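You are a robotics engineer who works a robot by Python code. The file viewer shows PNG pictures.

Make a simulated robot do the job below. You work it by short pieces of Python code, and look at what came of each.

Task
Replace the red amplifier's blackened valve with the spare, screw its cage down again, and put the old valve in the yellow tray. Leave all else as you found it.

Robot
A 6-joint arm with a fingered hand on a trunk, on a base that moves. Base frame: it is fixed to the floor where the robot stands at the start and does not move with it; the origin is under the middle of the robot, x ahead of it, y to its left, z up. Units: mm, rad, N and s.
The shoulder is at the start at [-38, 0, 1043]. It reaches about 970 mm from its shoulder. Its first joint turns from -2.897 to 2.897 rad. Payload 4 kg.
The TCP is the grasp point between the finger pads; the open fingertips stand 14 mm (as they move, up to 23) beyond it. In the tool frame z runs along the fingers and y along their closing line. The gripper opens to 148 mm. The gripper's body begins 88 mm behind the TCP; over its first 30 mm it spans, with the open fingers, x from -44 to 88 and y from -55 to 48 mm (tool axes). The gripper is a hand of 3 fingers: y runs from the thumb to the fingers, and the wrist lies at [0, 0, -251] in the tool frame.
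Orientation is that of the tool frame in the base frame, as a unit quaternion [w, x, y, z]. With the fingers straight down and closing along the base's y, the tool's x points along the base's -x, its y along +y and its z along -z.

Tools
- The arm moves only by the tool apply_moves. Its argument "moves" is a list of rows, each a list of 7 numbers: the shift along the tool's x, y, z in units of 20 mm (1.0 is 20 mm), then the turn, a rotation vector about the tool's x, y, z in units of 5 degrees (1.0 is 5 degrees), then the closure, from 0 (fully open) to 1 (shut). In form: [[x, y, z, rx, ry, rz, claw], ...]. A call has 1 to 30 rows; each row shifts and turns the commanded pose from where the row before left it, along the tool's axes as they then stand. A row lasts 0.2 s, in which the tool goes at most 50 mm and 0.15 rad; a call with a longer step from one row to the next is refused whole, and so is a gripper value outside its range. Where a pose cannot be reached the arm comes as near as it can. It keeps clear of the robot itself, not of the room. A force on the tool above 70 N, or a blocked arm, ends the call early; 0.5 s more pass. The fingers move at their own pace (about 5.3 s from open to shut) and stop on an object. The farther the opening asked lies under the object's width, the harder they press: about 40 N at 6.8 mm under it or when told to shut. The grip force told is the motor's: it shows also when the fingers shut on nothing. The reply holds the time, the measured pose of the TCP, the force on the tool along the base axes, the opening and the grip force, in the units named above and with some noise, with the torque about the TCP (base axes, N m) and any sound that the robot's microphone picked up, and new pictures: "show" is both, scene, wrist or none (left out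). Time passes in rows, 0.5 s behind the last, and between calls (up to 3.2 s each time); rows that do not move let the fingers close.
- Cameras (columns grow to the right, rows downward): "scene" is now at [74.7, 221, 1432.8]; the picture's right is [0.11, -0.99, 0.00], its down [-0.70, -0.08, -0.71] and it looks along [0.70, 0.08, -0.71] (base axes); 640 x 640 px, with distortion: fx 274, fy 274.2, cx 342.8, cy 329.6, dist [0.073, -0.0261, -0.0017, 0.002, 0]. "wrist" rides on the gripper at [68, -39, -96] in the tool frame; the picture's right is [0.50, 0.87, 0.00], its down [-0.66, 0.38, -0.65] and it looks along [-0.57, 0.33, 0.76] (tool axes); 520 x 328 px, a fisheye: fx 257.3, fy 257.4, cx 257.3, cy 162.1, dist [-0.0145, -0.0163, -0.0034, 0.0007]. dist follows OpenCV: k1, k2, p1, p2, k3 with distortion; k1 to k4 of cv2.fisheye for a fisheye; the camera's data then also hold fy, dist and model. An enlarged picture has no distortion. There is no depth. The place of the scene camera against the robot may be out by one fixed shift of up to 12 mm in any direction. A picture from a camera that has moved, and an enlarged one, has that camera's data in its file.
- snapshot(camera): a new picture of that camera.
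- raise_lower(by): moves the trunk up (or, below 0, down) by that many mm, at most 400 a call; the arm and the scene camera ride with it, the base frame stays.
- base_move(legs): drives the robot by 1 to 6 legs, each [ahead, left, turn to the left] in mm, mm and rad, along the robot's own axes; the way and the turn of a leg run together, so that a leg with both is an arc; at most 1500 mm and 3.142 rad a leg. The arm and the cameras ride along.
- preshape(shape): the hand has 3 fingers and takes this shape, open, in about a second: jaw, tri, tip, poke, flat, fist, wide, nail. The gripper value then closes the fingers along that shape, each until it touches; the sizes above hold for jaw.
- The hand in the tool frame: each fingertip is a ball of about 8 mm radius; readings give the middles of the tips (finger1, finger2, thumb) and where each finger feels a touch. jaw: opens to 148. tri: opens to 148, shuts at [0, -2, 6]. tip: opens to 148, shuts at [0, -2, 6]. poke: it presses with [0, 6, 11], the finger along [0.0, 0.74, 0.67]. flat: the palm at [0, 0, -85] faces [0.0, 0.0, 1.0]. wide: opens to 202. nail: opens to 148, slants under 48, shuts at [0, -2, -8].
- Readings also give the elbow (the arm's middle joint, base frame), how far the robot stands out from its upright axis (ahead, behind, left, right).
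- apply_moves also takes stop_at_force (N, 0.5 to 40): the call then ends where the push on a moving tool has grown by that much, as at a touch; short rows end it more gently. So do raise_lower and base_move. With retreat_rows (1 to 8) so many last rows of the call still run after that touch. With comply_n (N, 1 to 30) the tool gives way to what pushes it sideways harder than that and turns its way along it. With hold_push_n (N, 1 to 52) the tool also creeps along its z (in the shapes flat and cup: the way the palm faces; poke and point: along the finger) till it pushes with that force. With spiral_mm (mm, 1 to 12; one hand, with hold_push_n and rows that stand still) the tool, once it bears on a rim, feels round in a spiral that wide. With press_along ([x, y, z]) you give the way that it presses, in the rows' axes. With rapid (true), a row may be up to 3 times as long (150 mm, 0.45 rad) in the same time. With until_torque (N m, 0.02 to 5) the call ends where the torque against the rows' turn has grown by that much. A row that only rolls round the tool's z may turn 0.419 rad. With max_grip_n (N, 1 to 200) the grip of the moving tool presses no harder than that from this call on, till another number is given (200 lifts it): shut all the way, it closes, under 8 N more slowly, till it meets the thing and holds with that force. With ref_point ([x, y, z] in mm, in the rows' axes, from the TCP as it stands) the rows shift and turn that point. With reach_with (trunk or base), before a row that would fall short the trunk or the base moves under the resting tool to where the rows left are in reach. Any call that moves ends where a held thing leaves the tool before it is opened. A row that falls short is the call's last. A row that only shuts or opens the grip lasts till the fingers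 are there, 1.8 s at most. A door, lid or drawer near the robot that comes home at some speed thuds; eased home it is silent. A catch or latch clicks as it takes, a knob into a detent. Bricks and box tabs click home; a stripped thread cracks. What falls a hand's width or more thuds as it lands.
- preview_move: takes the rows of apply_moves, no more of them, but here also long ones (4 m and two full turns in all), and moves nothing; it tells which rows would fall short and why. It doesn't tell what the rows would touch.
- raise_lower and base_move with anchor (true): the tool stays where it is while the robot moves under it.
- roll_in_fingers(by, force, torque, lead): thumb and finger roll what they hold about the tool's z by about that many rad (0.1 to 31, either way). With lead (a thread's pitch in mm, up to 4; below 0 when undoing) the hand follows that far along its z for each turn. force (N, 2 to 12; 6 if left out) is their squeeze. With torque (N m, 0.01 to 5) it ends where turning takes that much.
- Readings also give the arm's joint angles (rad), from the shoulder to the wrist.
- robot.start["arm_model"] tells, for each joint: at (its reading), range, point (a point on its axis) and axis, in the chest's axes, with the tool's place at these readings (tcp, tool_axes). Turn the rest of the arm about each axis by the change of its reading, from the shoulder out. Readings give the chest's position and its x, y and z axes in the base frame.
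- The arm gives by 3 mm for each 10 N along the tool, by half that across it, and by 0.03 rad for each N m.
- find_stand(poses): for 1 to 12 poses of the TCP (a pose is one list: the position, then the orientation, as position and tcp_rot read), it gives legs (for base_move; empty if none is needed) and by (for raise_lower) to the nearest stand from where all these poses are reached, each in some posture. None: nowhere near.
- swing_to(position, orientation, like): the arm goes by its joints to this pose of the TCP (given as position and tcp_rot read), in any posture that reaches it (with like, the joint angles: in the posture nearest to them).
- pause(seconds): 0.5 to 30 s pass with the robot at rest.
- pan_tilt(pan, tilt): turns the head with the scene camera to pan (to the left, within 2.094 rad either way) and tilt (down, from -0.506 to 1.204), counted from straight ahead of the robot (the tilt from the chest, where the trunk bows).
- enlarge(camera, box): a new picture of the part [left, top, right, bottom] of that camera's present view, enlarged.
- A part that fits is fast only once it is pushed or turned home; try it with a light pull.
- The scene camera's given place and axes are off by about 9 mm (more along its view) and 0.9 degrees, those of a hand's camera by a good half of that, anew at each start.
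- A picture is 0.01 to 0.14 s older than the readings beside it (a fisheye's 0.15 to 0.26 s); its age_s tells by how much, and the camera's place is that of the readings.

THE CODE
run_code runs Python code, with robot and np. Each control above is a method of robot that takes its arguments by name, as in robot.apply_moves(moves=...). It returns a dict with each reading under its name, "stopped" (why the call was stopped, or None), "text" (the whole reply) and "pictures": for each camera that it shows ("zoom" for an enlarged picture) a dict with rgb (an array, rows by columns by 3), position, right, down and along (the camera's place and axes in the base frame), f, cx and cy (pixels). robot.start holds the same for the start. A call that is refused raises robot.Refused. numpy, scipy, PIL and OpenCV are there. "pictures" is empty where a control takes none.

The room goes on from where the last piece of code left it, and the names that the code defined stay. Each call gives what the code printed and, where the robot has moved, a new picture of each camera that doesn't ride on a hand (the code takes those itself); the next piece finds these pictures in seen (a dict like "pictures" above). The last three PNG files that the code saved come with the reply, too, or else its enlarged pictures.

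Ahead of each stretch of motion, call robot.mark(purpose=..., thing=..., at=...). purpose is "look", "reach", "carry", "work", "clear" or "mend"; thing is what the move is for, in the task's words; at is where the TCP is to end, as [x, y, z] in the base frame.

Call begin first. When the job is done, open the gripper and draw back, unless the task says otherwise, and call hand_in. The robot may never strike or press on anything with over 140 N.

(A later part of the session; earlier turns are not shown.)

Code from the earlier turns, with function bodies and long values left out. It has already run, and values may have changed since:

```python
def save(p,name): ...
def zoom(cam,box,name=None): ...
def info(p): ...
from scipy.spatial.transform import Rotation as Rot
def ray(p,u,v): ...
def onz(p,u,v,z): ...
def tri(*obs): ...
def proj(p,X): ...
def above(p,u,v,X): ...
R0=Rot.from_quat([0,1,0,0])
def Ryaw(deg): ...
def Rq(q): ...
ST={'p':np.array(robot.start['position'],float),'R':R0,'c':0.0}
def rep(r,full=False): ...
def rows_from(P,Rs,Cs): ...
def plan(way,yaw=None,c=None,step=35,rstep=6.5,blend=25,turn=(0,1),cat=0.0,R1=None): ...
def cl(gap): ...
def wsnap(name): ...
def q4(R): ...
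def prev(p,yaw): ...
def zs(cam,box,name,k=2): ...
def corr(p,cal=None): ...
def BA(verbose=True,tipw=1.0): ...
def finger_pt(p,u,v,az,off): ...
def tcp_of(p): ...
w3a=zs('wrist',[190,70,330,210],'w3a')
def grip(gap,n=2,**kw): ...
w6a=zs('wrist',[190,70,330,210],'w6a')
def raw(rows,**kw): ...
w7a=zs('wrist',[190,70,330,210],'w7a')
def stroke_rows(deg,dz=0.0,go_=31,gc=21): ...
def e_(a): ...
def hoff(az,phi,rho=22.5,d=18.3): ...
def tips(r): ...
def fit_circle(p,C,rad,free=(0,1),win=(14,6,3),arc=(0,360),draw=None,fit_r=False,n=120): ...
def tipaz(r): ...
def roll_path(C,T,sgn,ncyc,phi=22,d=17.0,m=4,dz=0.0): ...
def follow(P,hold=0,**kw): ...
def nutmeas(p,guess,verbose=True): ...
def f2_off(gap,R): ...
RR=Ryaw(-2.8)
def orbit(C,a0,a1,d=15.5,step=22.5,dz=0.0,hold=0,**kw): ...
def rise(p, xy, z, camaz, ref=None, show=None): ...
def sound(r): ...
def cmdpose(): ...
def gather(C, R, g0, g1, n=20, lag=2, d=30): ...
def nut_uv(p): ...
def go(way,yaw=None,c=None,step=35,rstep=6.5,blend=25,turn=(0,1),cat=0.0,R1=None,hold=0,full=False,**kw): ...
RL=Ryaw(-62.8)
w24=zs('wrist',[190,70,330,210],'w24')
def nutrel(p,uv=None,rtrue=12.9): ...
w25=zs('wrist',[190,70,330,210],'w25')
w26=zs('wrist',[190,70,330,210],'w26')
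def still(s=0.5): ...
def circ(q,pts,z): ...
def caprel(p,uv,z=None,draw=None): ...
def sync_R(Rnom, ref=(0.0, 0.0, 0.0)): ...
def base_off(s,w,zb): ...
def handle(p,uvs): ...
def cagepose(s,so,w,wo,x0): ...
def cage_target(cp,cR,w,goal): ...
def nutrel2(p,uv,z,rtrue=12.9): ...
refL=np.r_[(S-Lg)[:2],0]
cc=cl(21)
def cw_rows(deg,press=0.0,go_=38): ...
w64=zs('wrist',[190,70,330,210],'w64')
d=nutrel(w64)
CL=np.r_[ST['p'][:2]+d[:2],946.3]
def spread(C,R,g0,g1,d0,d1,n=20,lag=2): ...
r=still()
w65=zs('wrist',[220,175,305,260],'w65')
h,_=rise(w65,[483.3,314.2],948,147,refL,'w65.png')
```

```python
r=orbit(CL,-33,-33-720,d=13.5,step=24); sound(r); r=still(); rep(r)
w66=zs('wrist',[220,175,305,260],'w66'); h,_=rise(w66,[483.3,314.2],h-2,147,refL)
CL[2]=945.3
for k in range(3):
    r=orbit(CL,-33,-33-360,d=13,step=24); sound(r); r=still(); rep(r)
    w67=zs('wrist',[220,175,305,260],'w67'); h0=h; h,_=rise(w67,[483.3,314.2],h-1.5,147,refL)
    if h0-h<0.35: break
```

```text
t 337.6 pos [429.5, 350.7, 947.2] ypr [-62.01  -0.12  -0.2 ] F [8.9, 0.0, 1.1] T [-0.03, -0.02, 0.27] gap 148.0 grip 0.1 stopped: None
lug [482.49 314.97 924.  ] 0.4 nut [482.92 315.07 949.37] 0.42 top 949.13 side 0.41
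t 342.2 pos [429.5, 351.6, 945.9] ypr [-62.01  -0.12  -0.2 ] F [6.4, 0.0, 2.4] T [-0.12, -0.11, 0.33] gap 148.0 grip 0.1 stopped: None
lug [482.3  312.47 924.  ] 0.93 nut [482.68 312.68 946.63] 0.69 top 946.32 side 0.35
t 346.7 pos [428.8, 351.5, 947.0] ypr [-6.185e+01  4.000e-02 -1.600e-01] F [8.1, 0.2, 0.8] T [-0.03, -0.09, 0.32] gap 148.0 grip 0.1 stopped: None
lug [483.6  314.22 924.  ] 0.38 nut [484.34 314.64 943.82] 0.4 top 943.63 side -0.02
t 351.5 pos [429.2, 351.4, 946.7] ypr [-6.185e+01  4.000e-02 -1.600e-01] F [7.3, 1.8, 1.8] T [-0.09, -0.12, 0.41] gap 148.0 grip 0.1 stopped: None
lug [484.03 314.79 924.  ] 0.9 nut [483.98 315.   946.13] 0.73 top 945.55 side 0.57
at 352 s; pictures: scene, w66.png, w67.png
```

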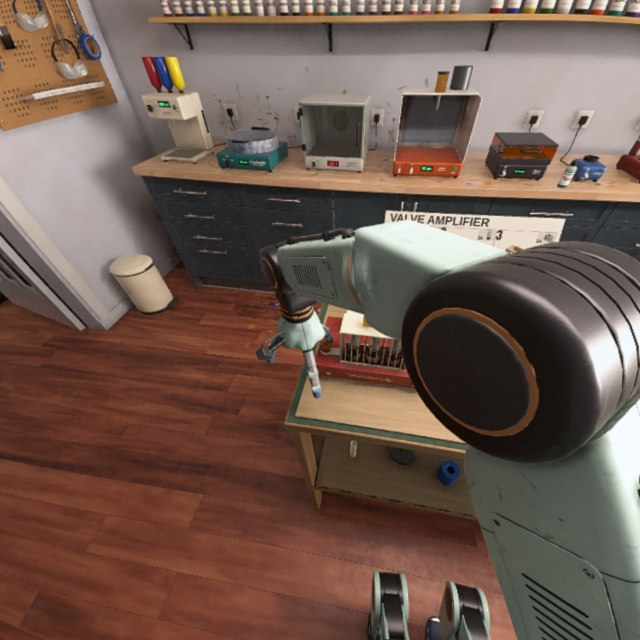

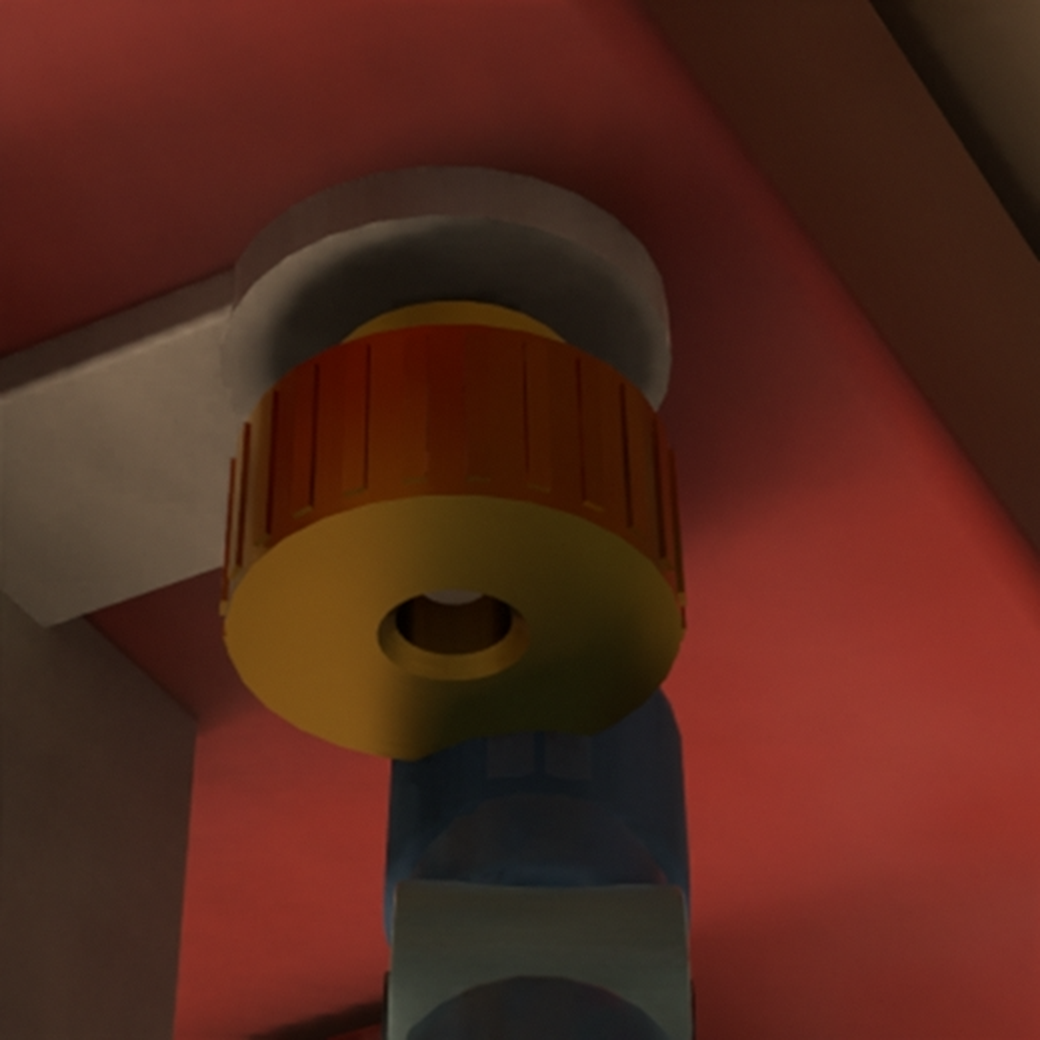

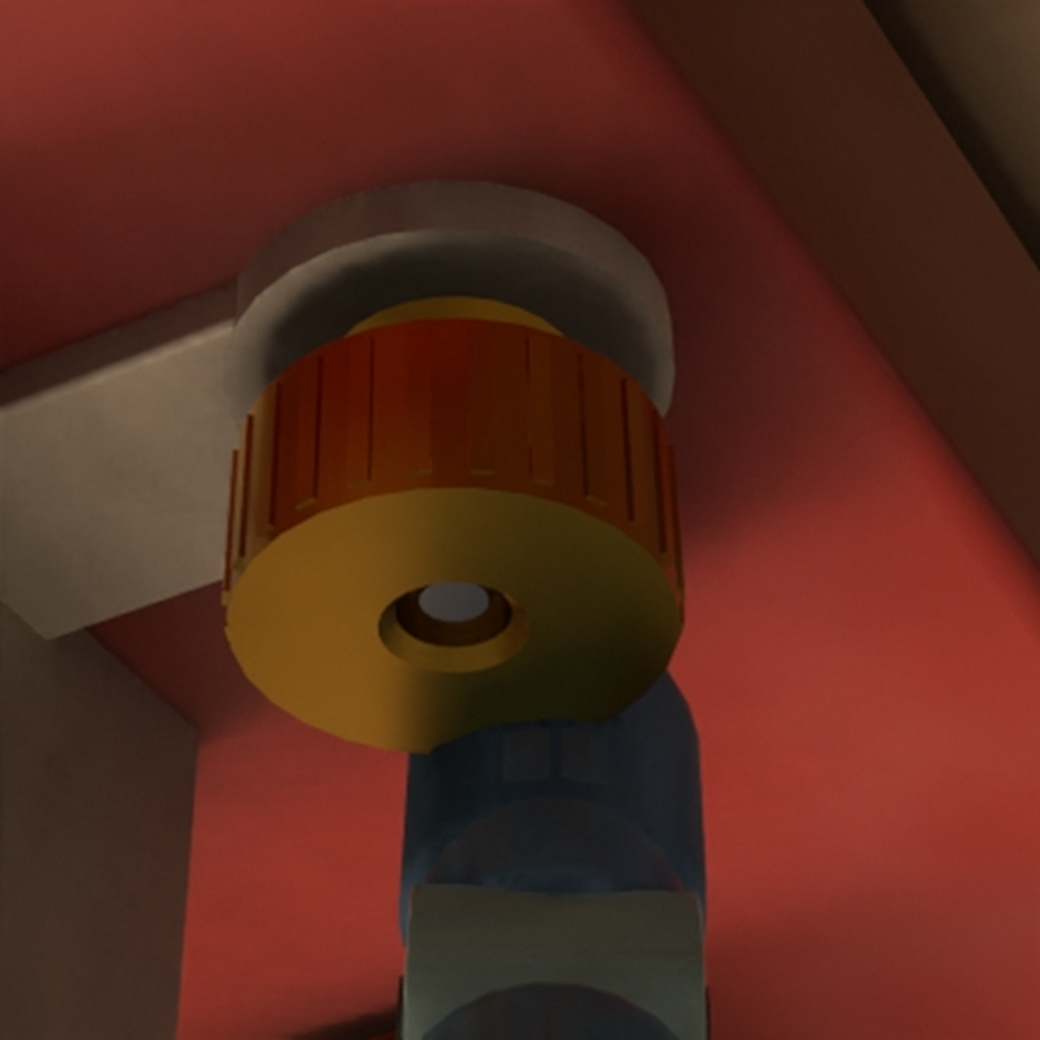

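```python
r=gather(np.r_[CL[:2],943.3],RL,148,42); r=still(); rep(r); tips(r)
w68=zs('wrist',[190,70,330,210],'w68'); d=nutrel(w68); nutmeas(w68,onz(corr(w68),*np.add(nut_uv(w68),[0,10]),946))
```

```text
t 357.6 pos [484.6, 313.8, 943.1] ypr [-62.42   0.12  -0.47] F [-0.7, 0.0, -0.1] T [-0.01, 0.02, 0.0] gap 41.2 grip 0.1 stopped: None
[[25.5, 14.2, 6.6], [-24.9, 13.6, 5.9], [0.5, -28.2, 5.7]] None [0.01, 0.27, 0.1] [29.2 28.4 28.2]
nut top - tcp [ 0.26 -0.86  3.06] fit 0.93
stud [483.88 312.63 943.9 ] 1.0 nut [483.78 312.69 946.  ] r 13.07 0.86 top by stud 945.85 nut-tcp [ 1.11 -1.39  1.77]
at 358 s; pictures: scene, w68.png
```

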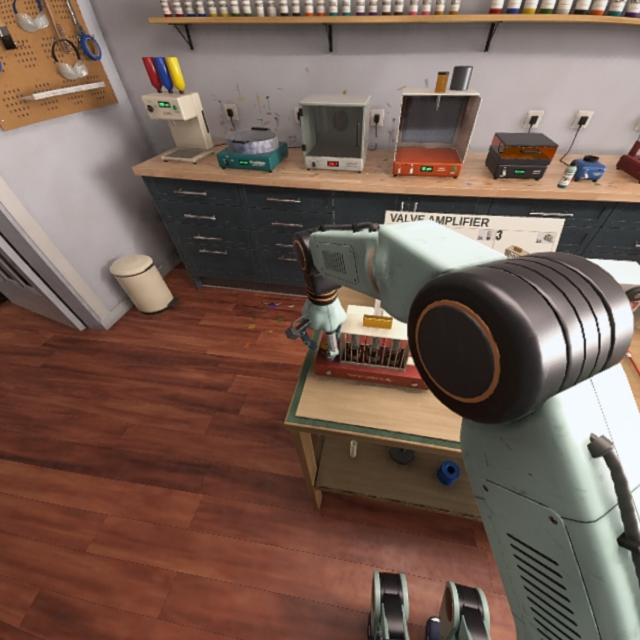

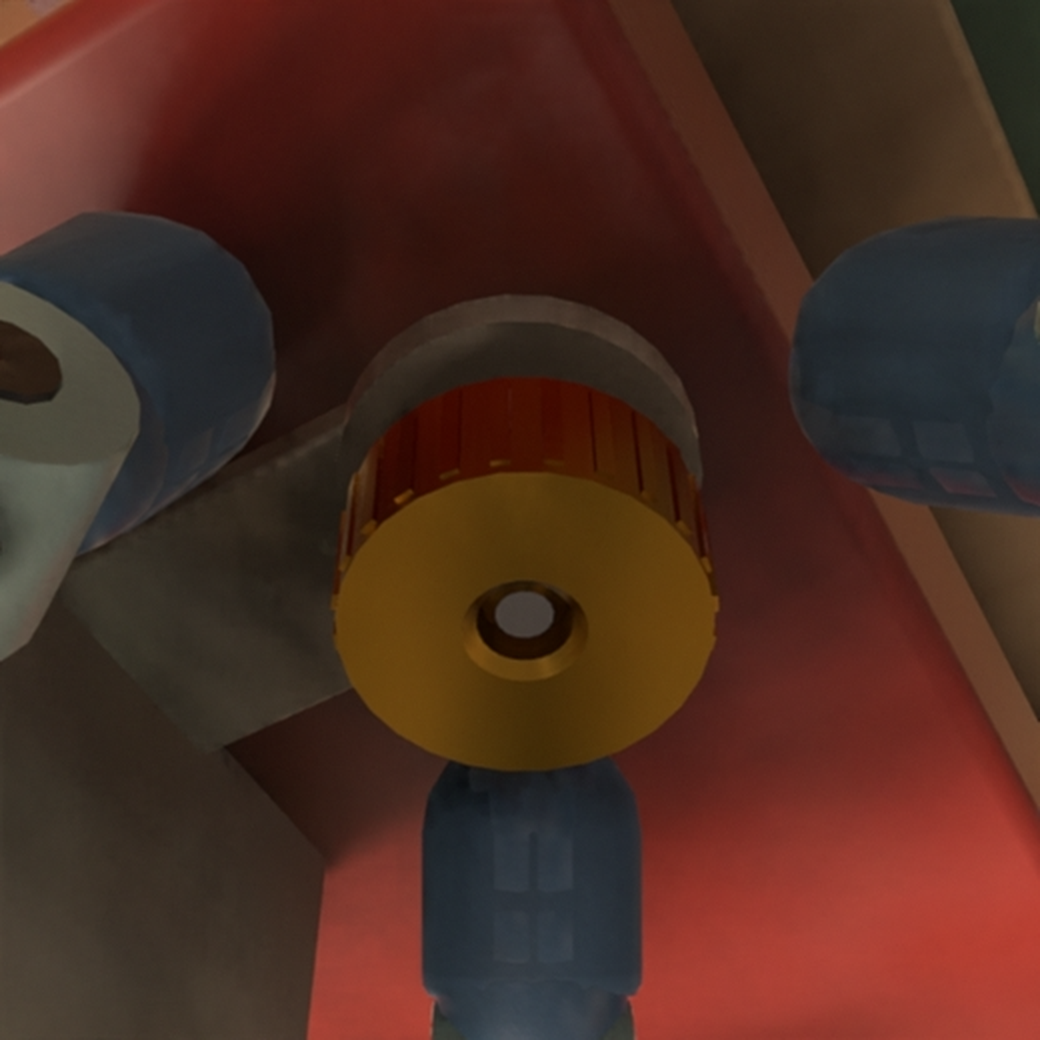

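```python
r=go([ST['p']+np.r_[d[:2],0]],-62.8+8,cl(36),step=3)
def tighten(y1,tq=0.15):
    r=grip(21,3,max_grip_n=25); print('gripped T',r['ft_torque'],r['grip_force'],r.get('mean force'))
    y0=(ST['R']*R0.inv()).as_euler('ZYX',degrees=True)[0]; ym=(Rq(r['tcp_rot'])*R0.inv()).as_euler('ZYX',degrees=True)[0]; n=6
    Rb=ST['R']; r=raw([[0,0,0,0,0,(y0-y1)/n/5,cc]]*n,until_torque=tq); rep(r); sound(r)
    if r['stopped']:
        y=(Rq(r['tcp_rot'])*R0.inv()).as_euler('ZYX',degrees=True)[0]; ST['R']=Rot.from_euler('z',y-ym,degrees=True)*Rb; print('turned',ym-y)
    return r
r=tighten(-62.8-9); r2=still(); rep(r2); tips(r2)
w69=zs('wrist',[190,70,330,210],'w69'); nutmeas(w69,onz(corr(w69),*np.add(nut_uv(w69),[0,10]),946))
```

```text
t 358.6 pos [485.2, 314.0, 942.7] ypr [-54.41   0.25  -0.52] F [0.4, -0.5, -0.1] T [0.04, -0.01, 0.0] gap 35.7 grip 0.1 stopped: None
gripped T [0.0, 0.06, -0.02] 13.1 [-0.72, -0.58, 0.1]
t 361.9 pos [484.3, 313.7, 941.5] ypr [-71.2    0.13  -0.8 ] F [-0.2, -1.6, -0.1] T [-0.05, 0.04, 0.08] gap 24.3 grip 19.5 stopped: None
t 362.4 pos [484.3, 313.7, 941.5] ypr [-71.2    0.11  -0.64] F [-1.1, -1.4, 0.0] T [0.0, 0.01, 0.1] gap 24.3 grip 19.2 stopped: None
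[[15.7, 8.3, 3.6], [-15.7, 9.2, 4.8], [-0.3, -16.6, 4.6]] [[11.7, 4.9, 4.3], [-10.8, 6.8, 4.6], [-1.3, -11.7, 5.0]] [-0.7, -0.74, -0.24] [17.8 18.2 16.6]
stud [483.08 313.12 943.9 ] 1.0 nut [482.94 313.25 946.  ] r 12.91 0.79 top by stud 945.75 nut-tcp [0.27 0.31 3.77]
at 362 s; pictures: scene, w69.png
```

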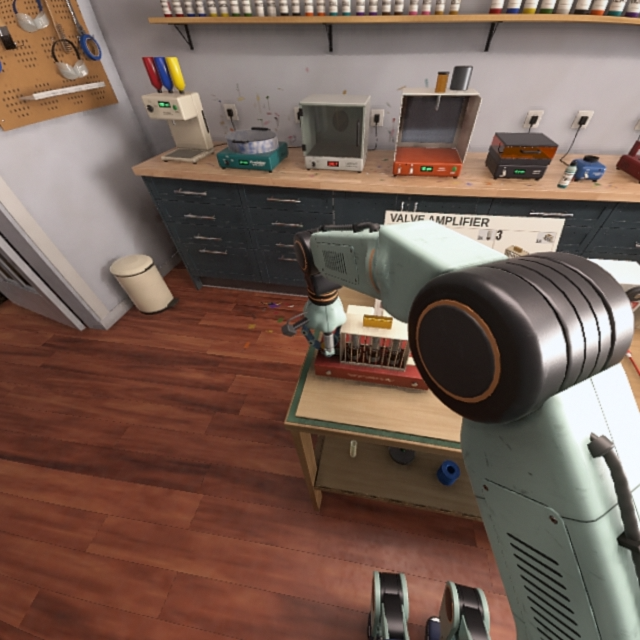

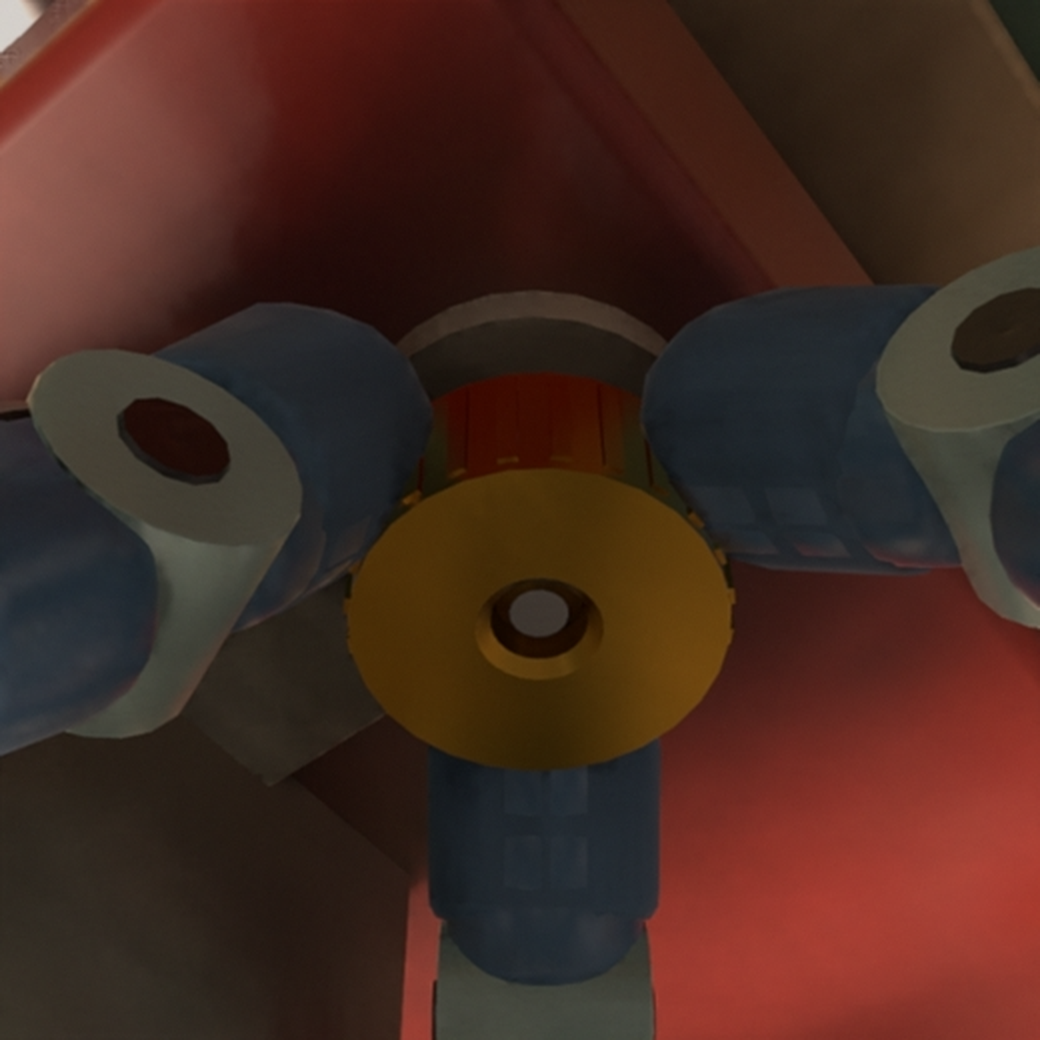

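```python
def rewind(y):
    y0=(ST['R']*R0.inv()).as_euler('ZYX',degrees=True)[0]; co=cl(39)
    return raw([[0,0,0,0,0,0,co],[0,0,0,0,0,0,co],[0,0,0,0,0,(y0-y)/10,co],[0,0,0,0,0,(y0-y)/10,co]])
rewind(-62.8+8)
r=tighten(-62.8-9,0.16); r2=still(); rep(r2); tips(r2)
w70=zs('wrist',[190,70,330,210],'w70'); nutmeas(w70,onz(corr(w70),*np.add(nut_uv(w70),[0,10]),946))
```

```text
gripped T [0.04, -0.02, 0.05] 24.7 [0.81, 0.02, -0.1]
t 368.0 pos [484.7, 313.9, 942.0] ypr [-71.04   0.17  -0.55] F [2.0, -1.2, -0.6] T [0.03, -0.06, 0.13] gap 25.3 grip 24.6 stopped: None
t 368.5 pos [484.5, 314.1, 942.1] ypr [-70.94   0.17  -0.55] F [1.6, 0.6, 0.5] T [-0.01, -0.02, 0.12] gap 25.5 grip 25.2 stopped: None
[[14.8, 9.1, 4.6], [-14.6, 8.8, 5.6], [-0.2, -17.0, 3.8]] [[11.0, 7.7, 4.9], [-11.3, 7.3, 4.9], [1.1, -11.6, 3.6]] [1.64, -0.18, 0.14] [17.4 17.  17. ]
stud [484.6  313.69 943.9 ] 1.0 nut [484.49 313.94 946.  ] r 12.95 0.59 top by stud 945.68 nut-tcp [0.66 0.14 2.59]
at 368 s; pictures: scene, w70.png
```

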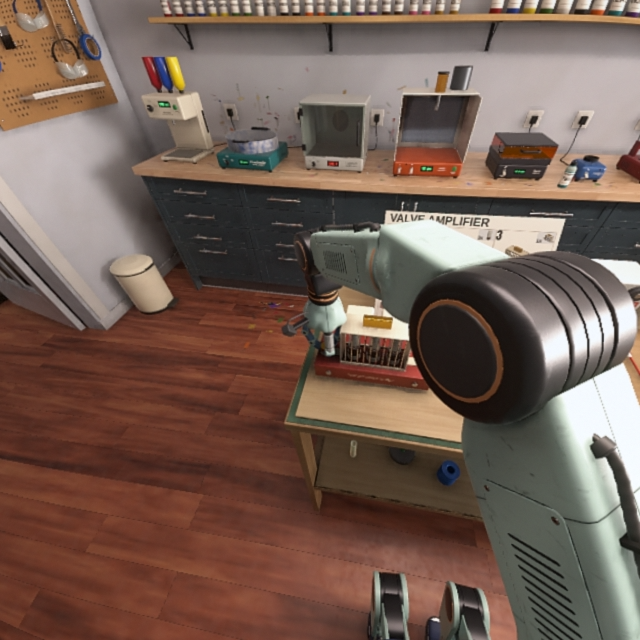

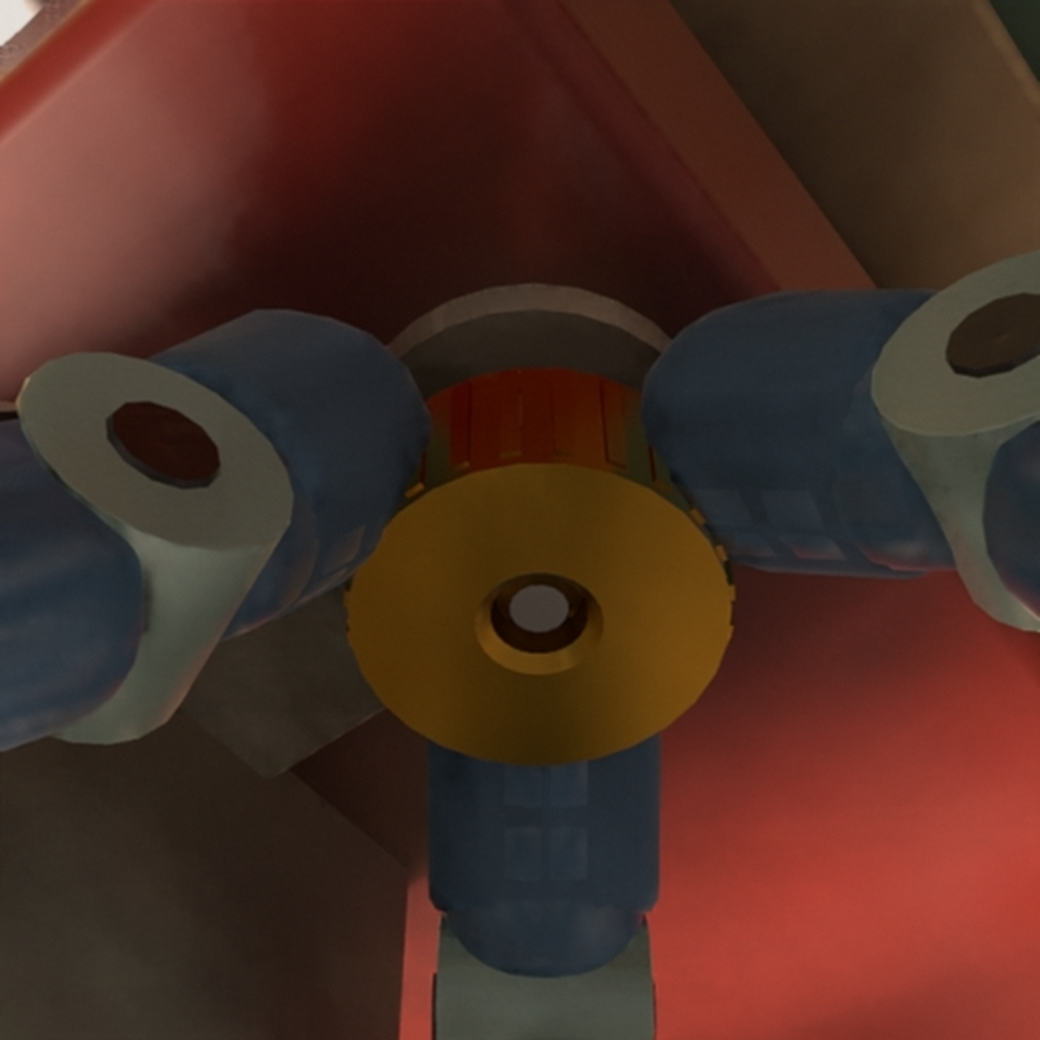

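```python
def seat(p,camaz):
    q=corr(p); o=np.array(q['position']); t=tcp_of(p)[0]; uv=np.add(nut_uv(p),[0,10]); best=None
    for r0 in (12.5,12.9,13.2):
        N,rn,ok=fit_circle(p,onz(q,*uv,946),r0,win=(14,6,3),fit_r=True)
        if best is None or ok>best[2]: best=(N,rn,ok)
    N,rn,ok=best; N=o+(N-o)*12.9/rn
    S,rs,_=fit_circle(p,N-[0,0,2],2.1,win=(8,4,3),fit_r=True)
    a=N[2]-above(q,*proj(q,S)[0],N)[2]
    N1,_,_=fit_circle(p,N,12.9,free=(2,),win=(5,3),arc=(camaz-25,camaz+25),n=40); N2,_,_=fit_circle(p,N,12.9,free=(2,),win=(5,3),arc=(camaz+155,camaz+205),n=40)
    return round(a,3),round(a+(N1[2]+N2[2])/2-N[2],3)
for nm,p,a in [('R0 w3a',w3a,207),('R0 w6a',w6a,198),('R+18',w7a,216),('L0 w24',w24,140),('L+15',w25,155),('L+45',w26,155),('now0',w68,147),('now1',w69,138),('now2',w70,138)]: print(nm,seat(p,a))
```

```text
R0 w3a (np.float64(1.944), np.float64(1.96))
R0 w6a (np.float64(1.758), np.float64(1.752))
R+18 (np.float64(1.841), np.float64(1.829))
L0 w24 (np.float64(1.98), np.float64(1.976))
L+15 (np.float64(2.027), np.float64(1.985))
L+45 (np.float64(2.095), np.float64(2.062))
now0 (np.float64(1.921), np.float64(1.922))
now1 (np.float64(1.848), np.float64(1.74))
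now2 (np.float64(1.816), np.float64(1.714))
at 368 s; pictures: none, as the robot has not moved
```

```python
for k in range(2):
    rewind(-62.8+8)
    r=tighten(-62.8-9,0.2); r2=still(); rep(r2); sound(r2)
    if r['stopped'] or (r['ft_torque'][2]+r2['ft_torque'][2])/2>0.175: break
w71=zs('wrist',[190,70,330,210],'w71'); print(seat(w71,138))
```

```text
gripped T [0.01, 0.02, -0.02] 20.8 [-0.05, 0.19, 0.1]
t 373.4 pos [482.8, 313.5, 943.3] ypr [-71.2    0.2   -0.71] F [-1.3, -0.7, -0.5] T [-0.02, 0.0, 0.15] gap 24.2 grip 19.0 stopped: None
t 373.9 pos [482.9, 313.7, 943.4] ypr [-71.36   0.2   -0.71] F [-1.2, -0.5, 0.1] T [0.02, 0.02, 0.19] gap 24.2 grip 19.0 stopped: None
gripped T [0.01, 0.0, -0.03] 25.0 [-0.92, -0.43, -0.06]
t 379.5 pos [483.9, 313.7, 942.2] ypr [-71.19  -0.08  -0.51] F [-0.3, -3.2, 0.1] T [-0.04, 0.02, 0.12] gap 25.2 grip 24.9 stopped: None
t 380.0 pos [483.9, 313.9, 942.2] ypr [-71.19  -0.08  -0.51] F [0.2, -1.7, 0.0] T [-0.01, 0.05, 0.19] gap 25.2 grip 25.0 stopped: None
(np.float64(1.794), np.float64(1.681))
at 380 s; pictures: scene, w71.png
```

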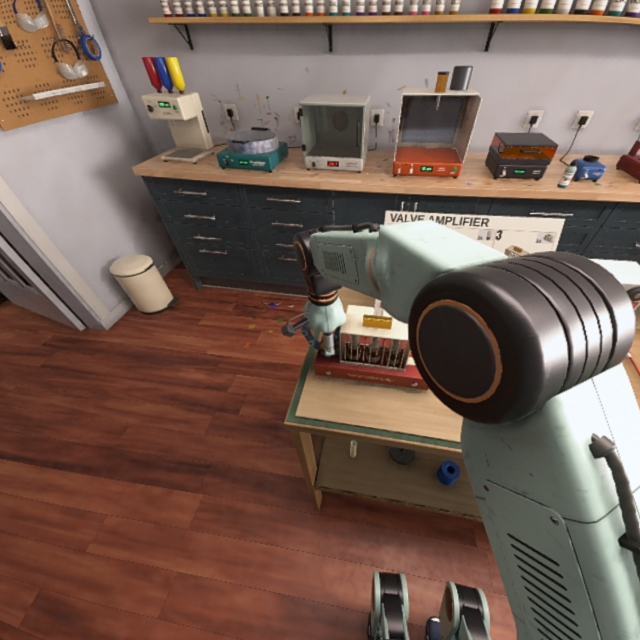

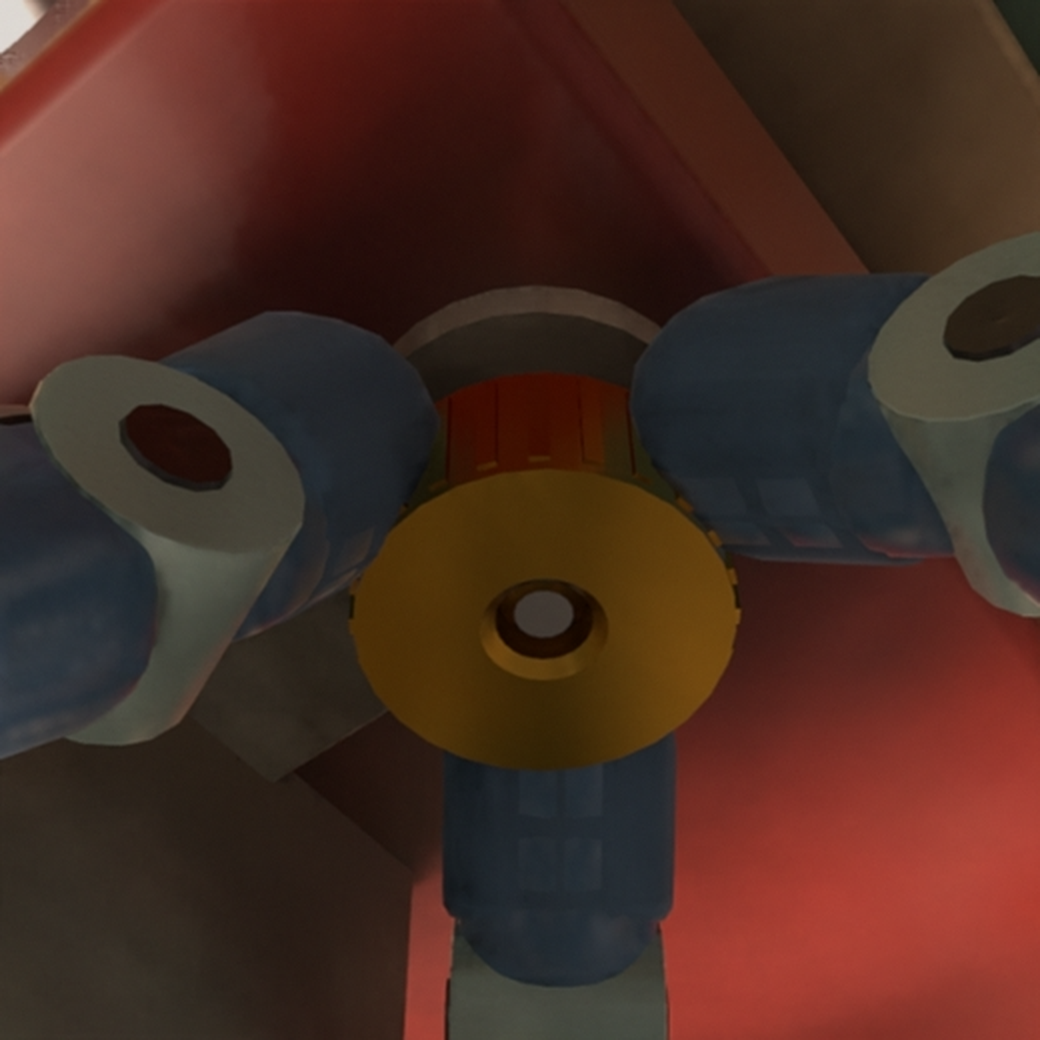

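```python
robot.mark(purpose='clear',thing="left thumb nut",at=[483,314,1065])
r=grip(41,3); rep(r); tips(r)
r=go([ST['p']+[0,2,30]],R1=RL,step=20,turn=(0,0.7))
robot.mark(purpose='reach',thing="cage's right thumb nut on the board",at=[372,-30,887])
r=go([[482,316,1074],[385,230,1074],[372,-30,975],[372,-30,918]],R1=RR,c=cl(42),step=42,blend=35,turn=(0.3,0.85)); r=still(); rep(r); tips(r); print(cmdpose()-ST['p'])
w72=zs('wrist',[190,50,330,190],'w72'); print(tcp_of(w72)[0]); uv=np.add(nut_uv(w72),[5,18]); print(uv); d=nutrel2(w72,uv,889.5)
n2c=zs('scene',[310,330,344,364],'n2c',1.5)
```

```text
t 381.3 pos [484.9, 312.6, 943.4] ypr [-7.145e+01 -1.000e-02 -4.100e-01] F [-0.1, -0.1, -0.7] T [0.0, -0.01, 0.02] gap 41.3 grip 0.1 stopped: None
[[23.7, 13.9, 5.3], [-23.5, 14.4, 6.4], [0.8, -27.8, 6.4]] None [0.13, -0.72, -0.78] [27.5 27.6 27.8]
t 382.6 pos [484.4, 316.6, 973.0] ypr [-62.52   0.13  -0.88] F [-0.4, 0.8, 0.4] T [0.0, 0.01, -0.01] gap 41.2 grip 0.0 stopped: None
t 386.7 pos [375.9, -29.2, 918.9] ypr [-2.52  0.92  0.09] F [0.4, 0.5, -0.5] T [0.01, -0.01, 0.0] gap 42.5 grip 0.1 stopped: None
t 387.2 pos [375.9, -29.2, 918.9] ypr [-2.64  0.69 -0.02] F [0.0, -0.1, -0.2] T [0.02, 0.03, 0.0] gap 42.5 grip 0.0 stopped: None
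[[23.7, 13.9, 5.3], [-24.0, 14.5, 6.1], [-0.2, -28.9, 5.9]] None [0.0, 0.35, 0.21] [27.5 28.  28.9]
[4.50834061 0.84127598 2.43333333]
[374.93806315 -29.17218816 920.72134429]
[546.79378984 509.31706099]
nut - tcp by z [ -1.56   1.29 -31.22] by size [ -3.37   0.19 -27.4 ] 0.56
at 387 s; pictures: scene, w72.png, n2c.png
```

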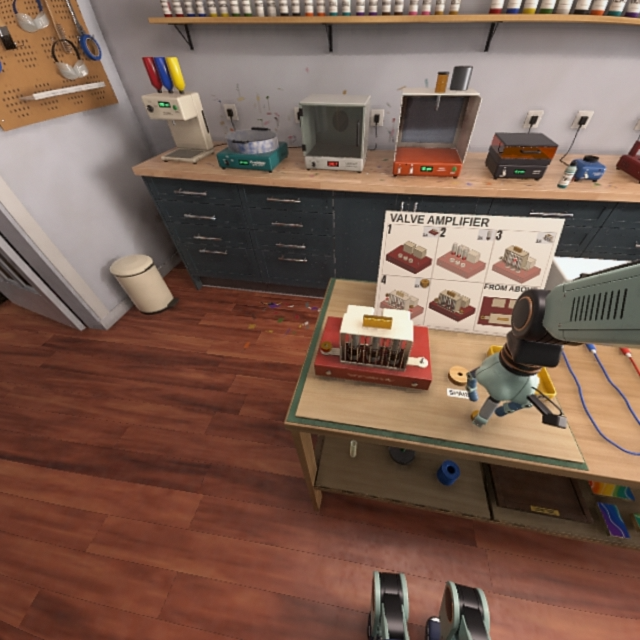

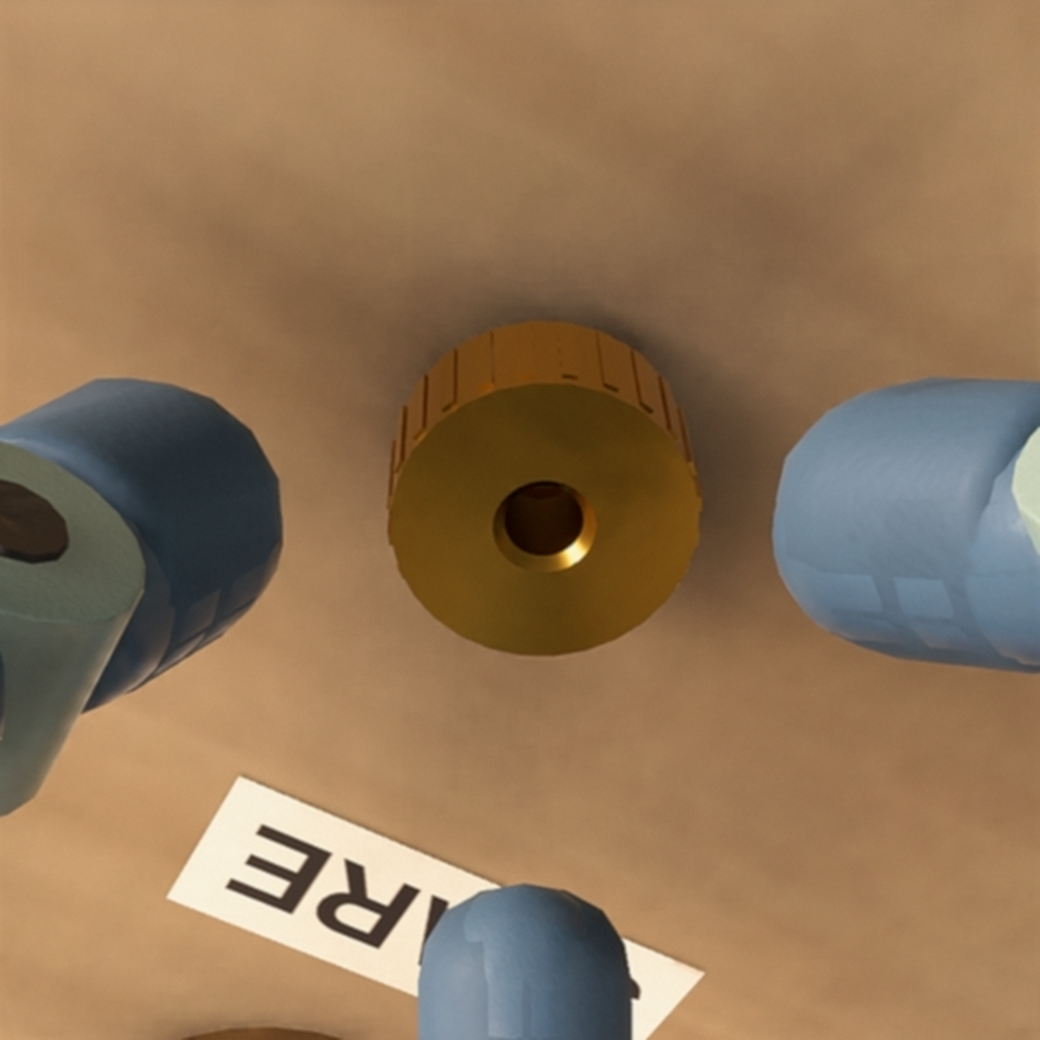

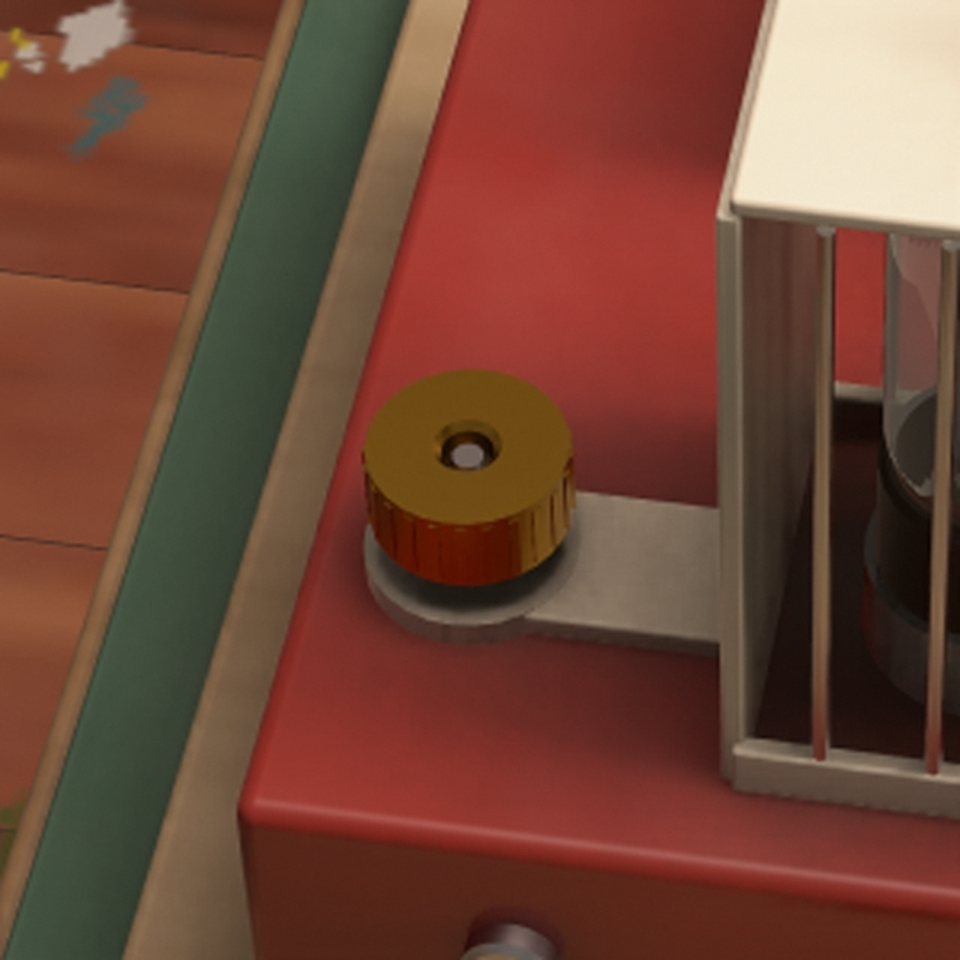

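```python
d=nutrel2(w72,(545,525),890.3)
ST['R']=Rot.from_euler('y',0.45,degrees=True)*ST['R']; ST['p']=ST['p']+[1.7,0.3,2.0]
r=go([ST['p']+d-[0,0,1.5]],None,cl(36),R1=RR,step=14,stop_at_force=5)
r=grip(21,3,max_grip_n=12); r=still(); rep(r); tips(r)
w73=zs('wrist',[190,70,330,210],'w73'); dn=nutrel(w73)
if len([x for x in r.get('touch') or [] if x])==3 and -1<dn[2]<5:
    robot.mark(purpose='carry',thing="right thumb nut, onto its stud",at=[473,88,948])
    r=go([[372,-30,940],[425,60,996],[472.2,87,992]],step=35,blend=35); r=still(); rep(r); tips(r); print(cmdpose()-ST['p'])
    w74=zs('wrist',[195,50,325,180],'w74'); print(tcp_of(w74)[0]); dn=nutrel(w74)
```

```text
nut - tcp by z [ -1.57   1.2  -30.42] by size [ -1.51   1.24 -30.54] 0.84
t 388.8 pos [374.2, -28.2, 889.5] ypr [-2.18  0.35  0.11] F [0.1, 0.5, 0.6] T [0.0, 0.03, -0.02] gap 36.4 grip 0.1 stopped: None
t 391.0 pos [374.1, -28.2, 889.5] ypr [-2.18  0.35  0.11] F [-0.5, 0.2, -0.8] T [0.0, 0.01, -0.01] gap 23.9 grip 12.1 stopped: None
[[15.2, 9.5, 4.3], [-15.6, 8.5, 4.9], [-0.1, -17.6, 5.0]] [[10.7, 6.2, 4.7], [-11.4, 6.0, 4.4], [0.1, -12.7, 4.9]] [0.05, -0.05, 0.18] [17.9 17.8 17.6]
nut top - tcp [ 0.07 -0.23  1.48] fit 0.56
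t 392.9 pos [473.6, 89.0, 991.9] ypr [-2.18  0.34 -0.24] F [0.1, -0.7, -0.6] T [-0.04, 0.01, 0.0] gap 23.6 grip 12.0 stopped: None
t 393.4 pos [473.4, 88.7, 991.9] ypr [-2.18  0.23 -0.12] F [0.2, 0.1, -0.9] T [-0.01, 0.03, 0.0] gap 23.6 grip 12.3 stopped: None
[[15.1, 8.9, 5.4], [-15.6, 8.5, 4.9], [-0.1, -17.6, 5.0]] [[9.8, 6.0, 5.1], [-11.7, 5.7, 4.8], [0.1, -13.1, 5.5]] [-0.23, 0.38, -0.79] [17.5 17.8 17.6]
[1.60349542 1.07635703 0.1       ]
[473.06006231  88.84393029 992.4500101 ]
nut top - tcp [ 0.26 -0.16  1.01] fit 0.6
at 393 s; pictures: scene, w73.png, w74.png
```

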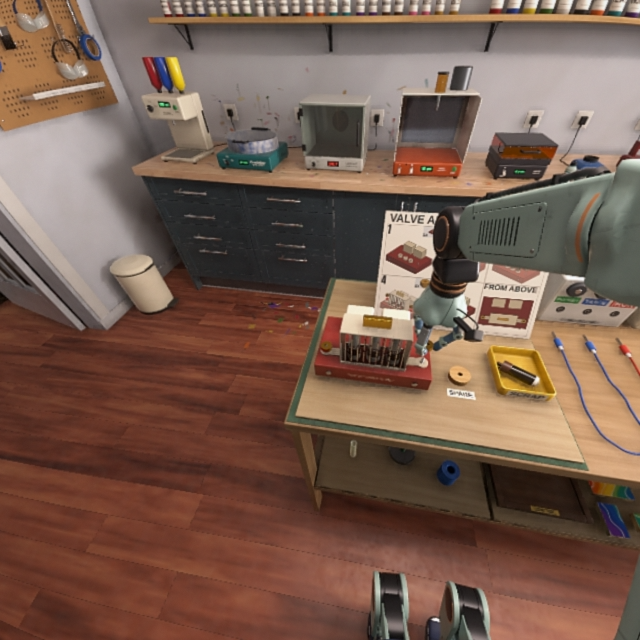

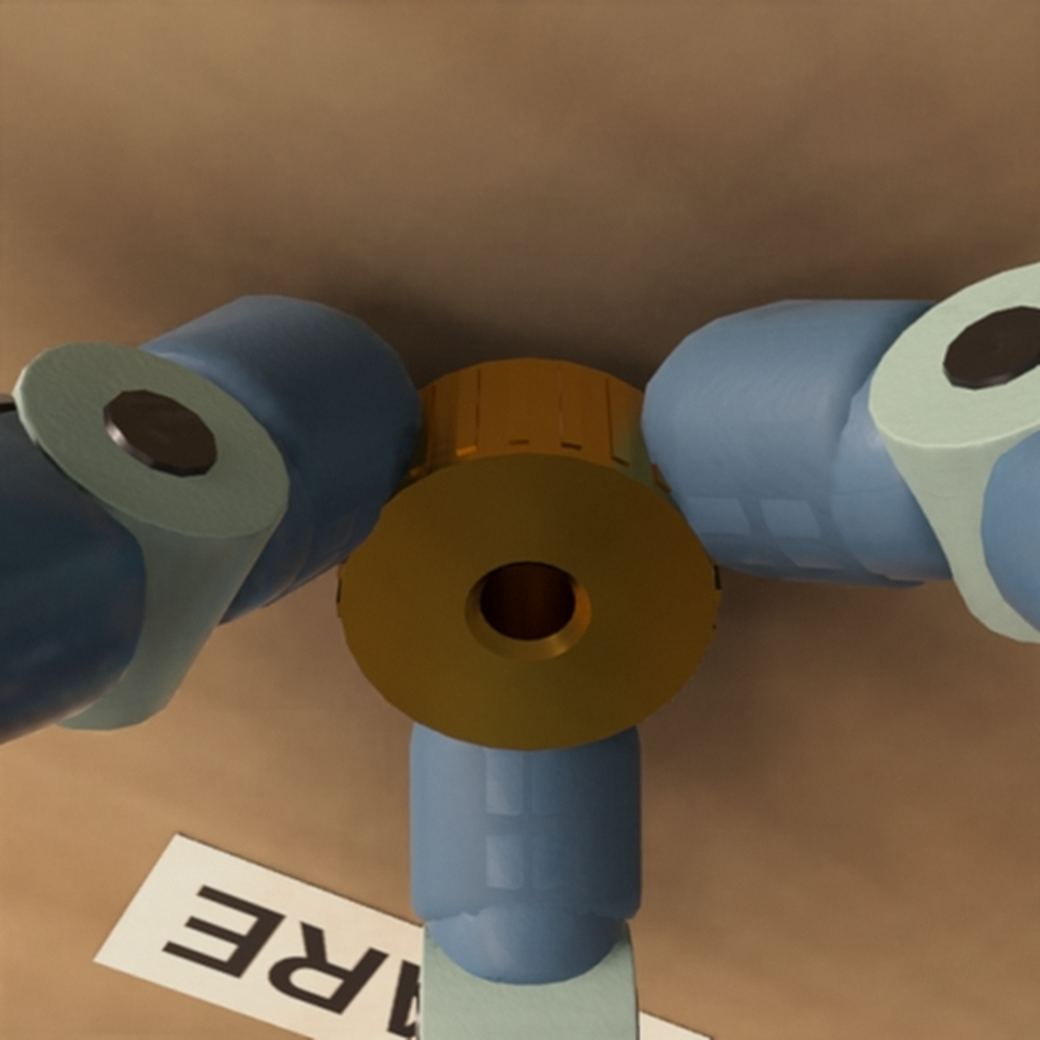

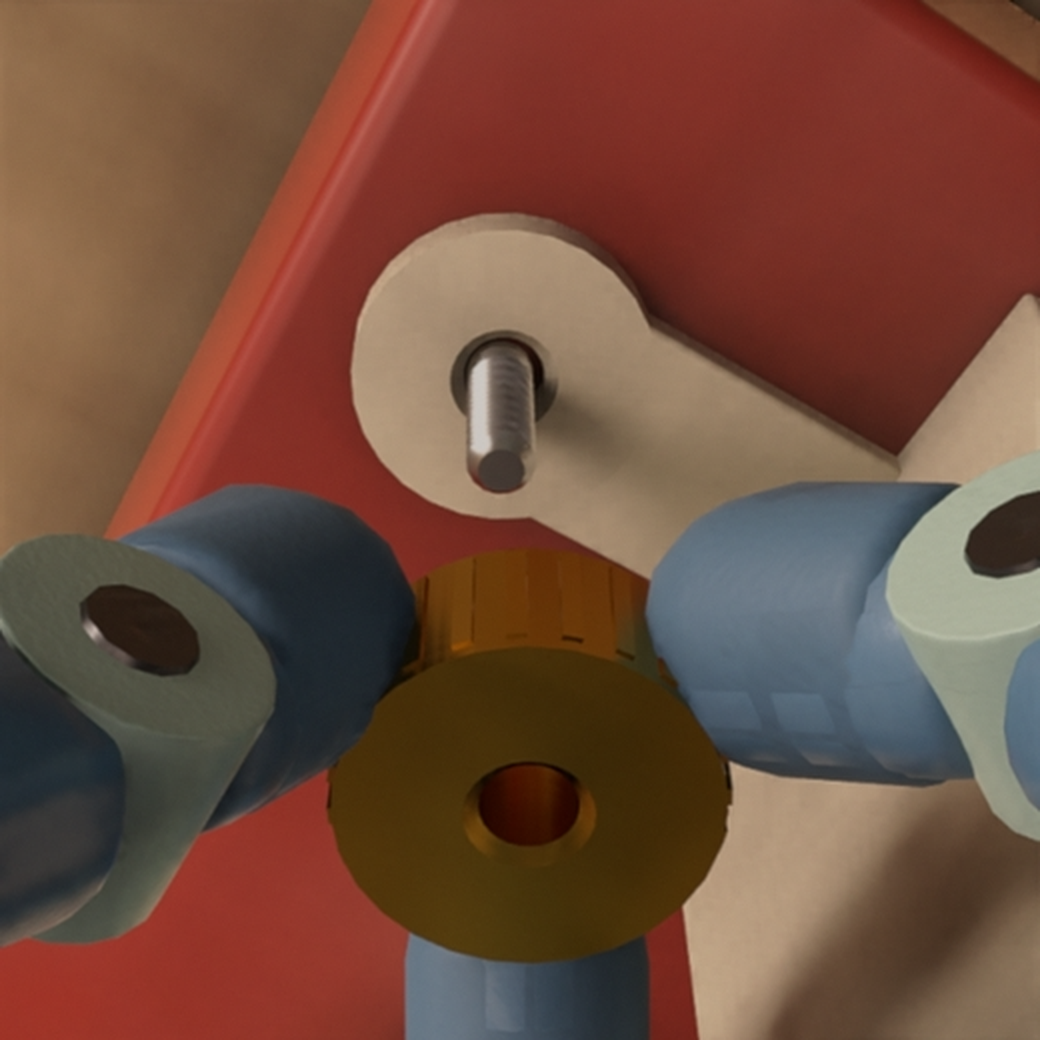

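```python
t=tcp_of(w74)[0]; q=corr(w74); S=onz(q,501,470,943.9); print(S,S-t)
Lg,rl,ok=fit_circle(w74,onz(q,503,380,928),13.8,win=(8,3),arc=(170,380),fit_r=True); print(Lg,rl,ok,'stud-lug',S-Lg); refR=np.r_[(S-Lg)[:2],0]
tgt=ST['p']+np.r_[(S-t)[:2]-[0.1,-0.2],0]; print(tgt)
r=go([np.r_[tgt[:2],965]],-3.3+7,step=12); r=still(); rep(r)
w75=zs('wrist',[190,70,330,210],'w75'); t=tcp_of(w75)[0]
Lg3,rl3,ok=fit_circle(w75,Lg,13.8,win=(20,8,3),arc=(165,320),fit_r=True); o=np.array(corr(w75)['position']); print('stud - tcp by z',Lg3+refR-t,'by size',o+(Lg3-o)*rl/rl3+refR-t,ok); nutrel(w75)
```

```text
[474.45951311  87.48281419 943.9       ] [  1.39945081  -1.3611161  -48.5500101 ]
[473.53991423  87.29897356 928.        ] 14.077476225660963 0.6416666666666667 stud-lug [ 0.91959888  0.18384063 15.9       ]
[473.49945081  85.8388839  992.        ]
t 394.7 pos [475.5, 87.8, 965.3] ypr [ 4.01  0.23 -0.11] F [1.2, -0.3, 0.0] T [0.0, 0.01, -0.02] gap 23.6 grip 11.6 stopped: None
t 395.2 pos [475.2, 88.1, 965.5] ypr [ 4.01  0.23 -0.11] F [-0.1, 0.1, -0.4] T [0.01, -0.01, -0.04] gap 23.6 grip 12.6 stopped: None
stud - tcp by z [ -2.21144587  -1.99683414 -36.28647345] by size [  4.36497419   2.78113457 -52.03245419] 0.4166666666666667
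nut top - tcp [-0.02 -0.31  1.36] fit 0.57
at 395 s; pictures: scene, w75.png
```

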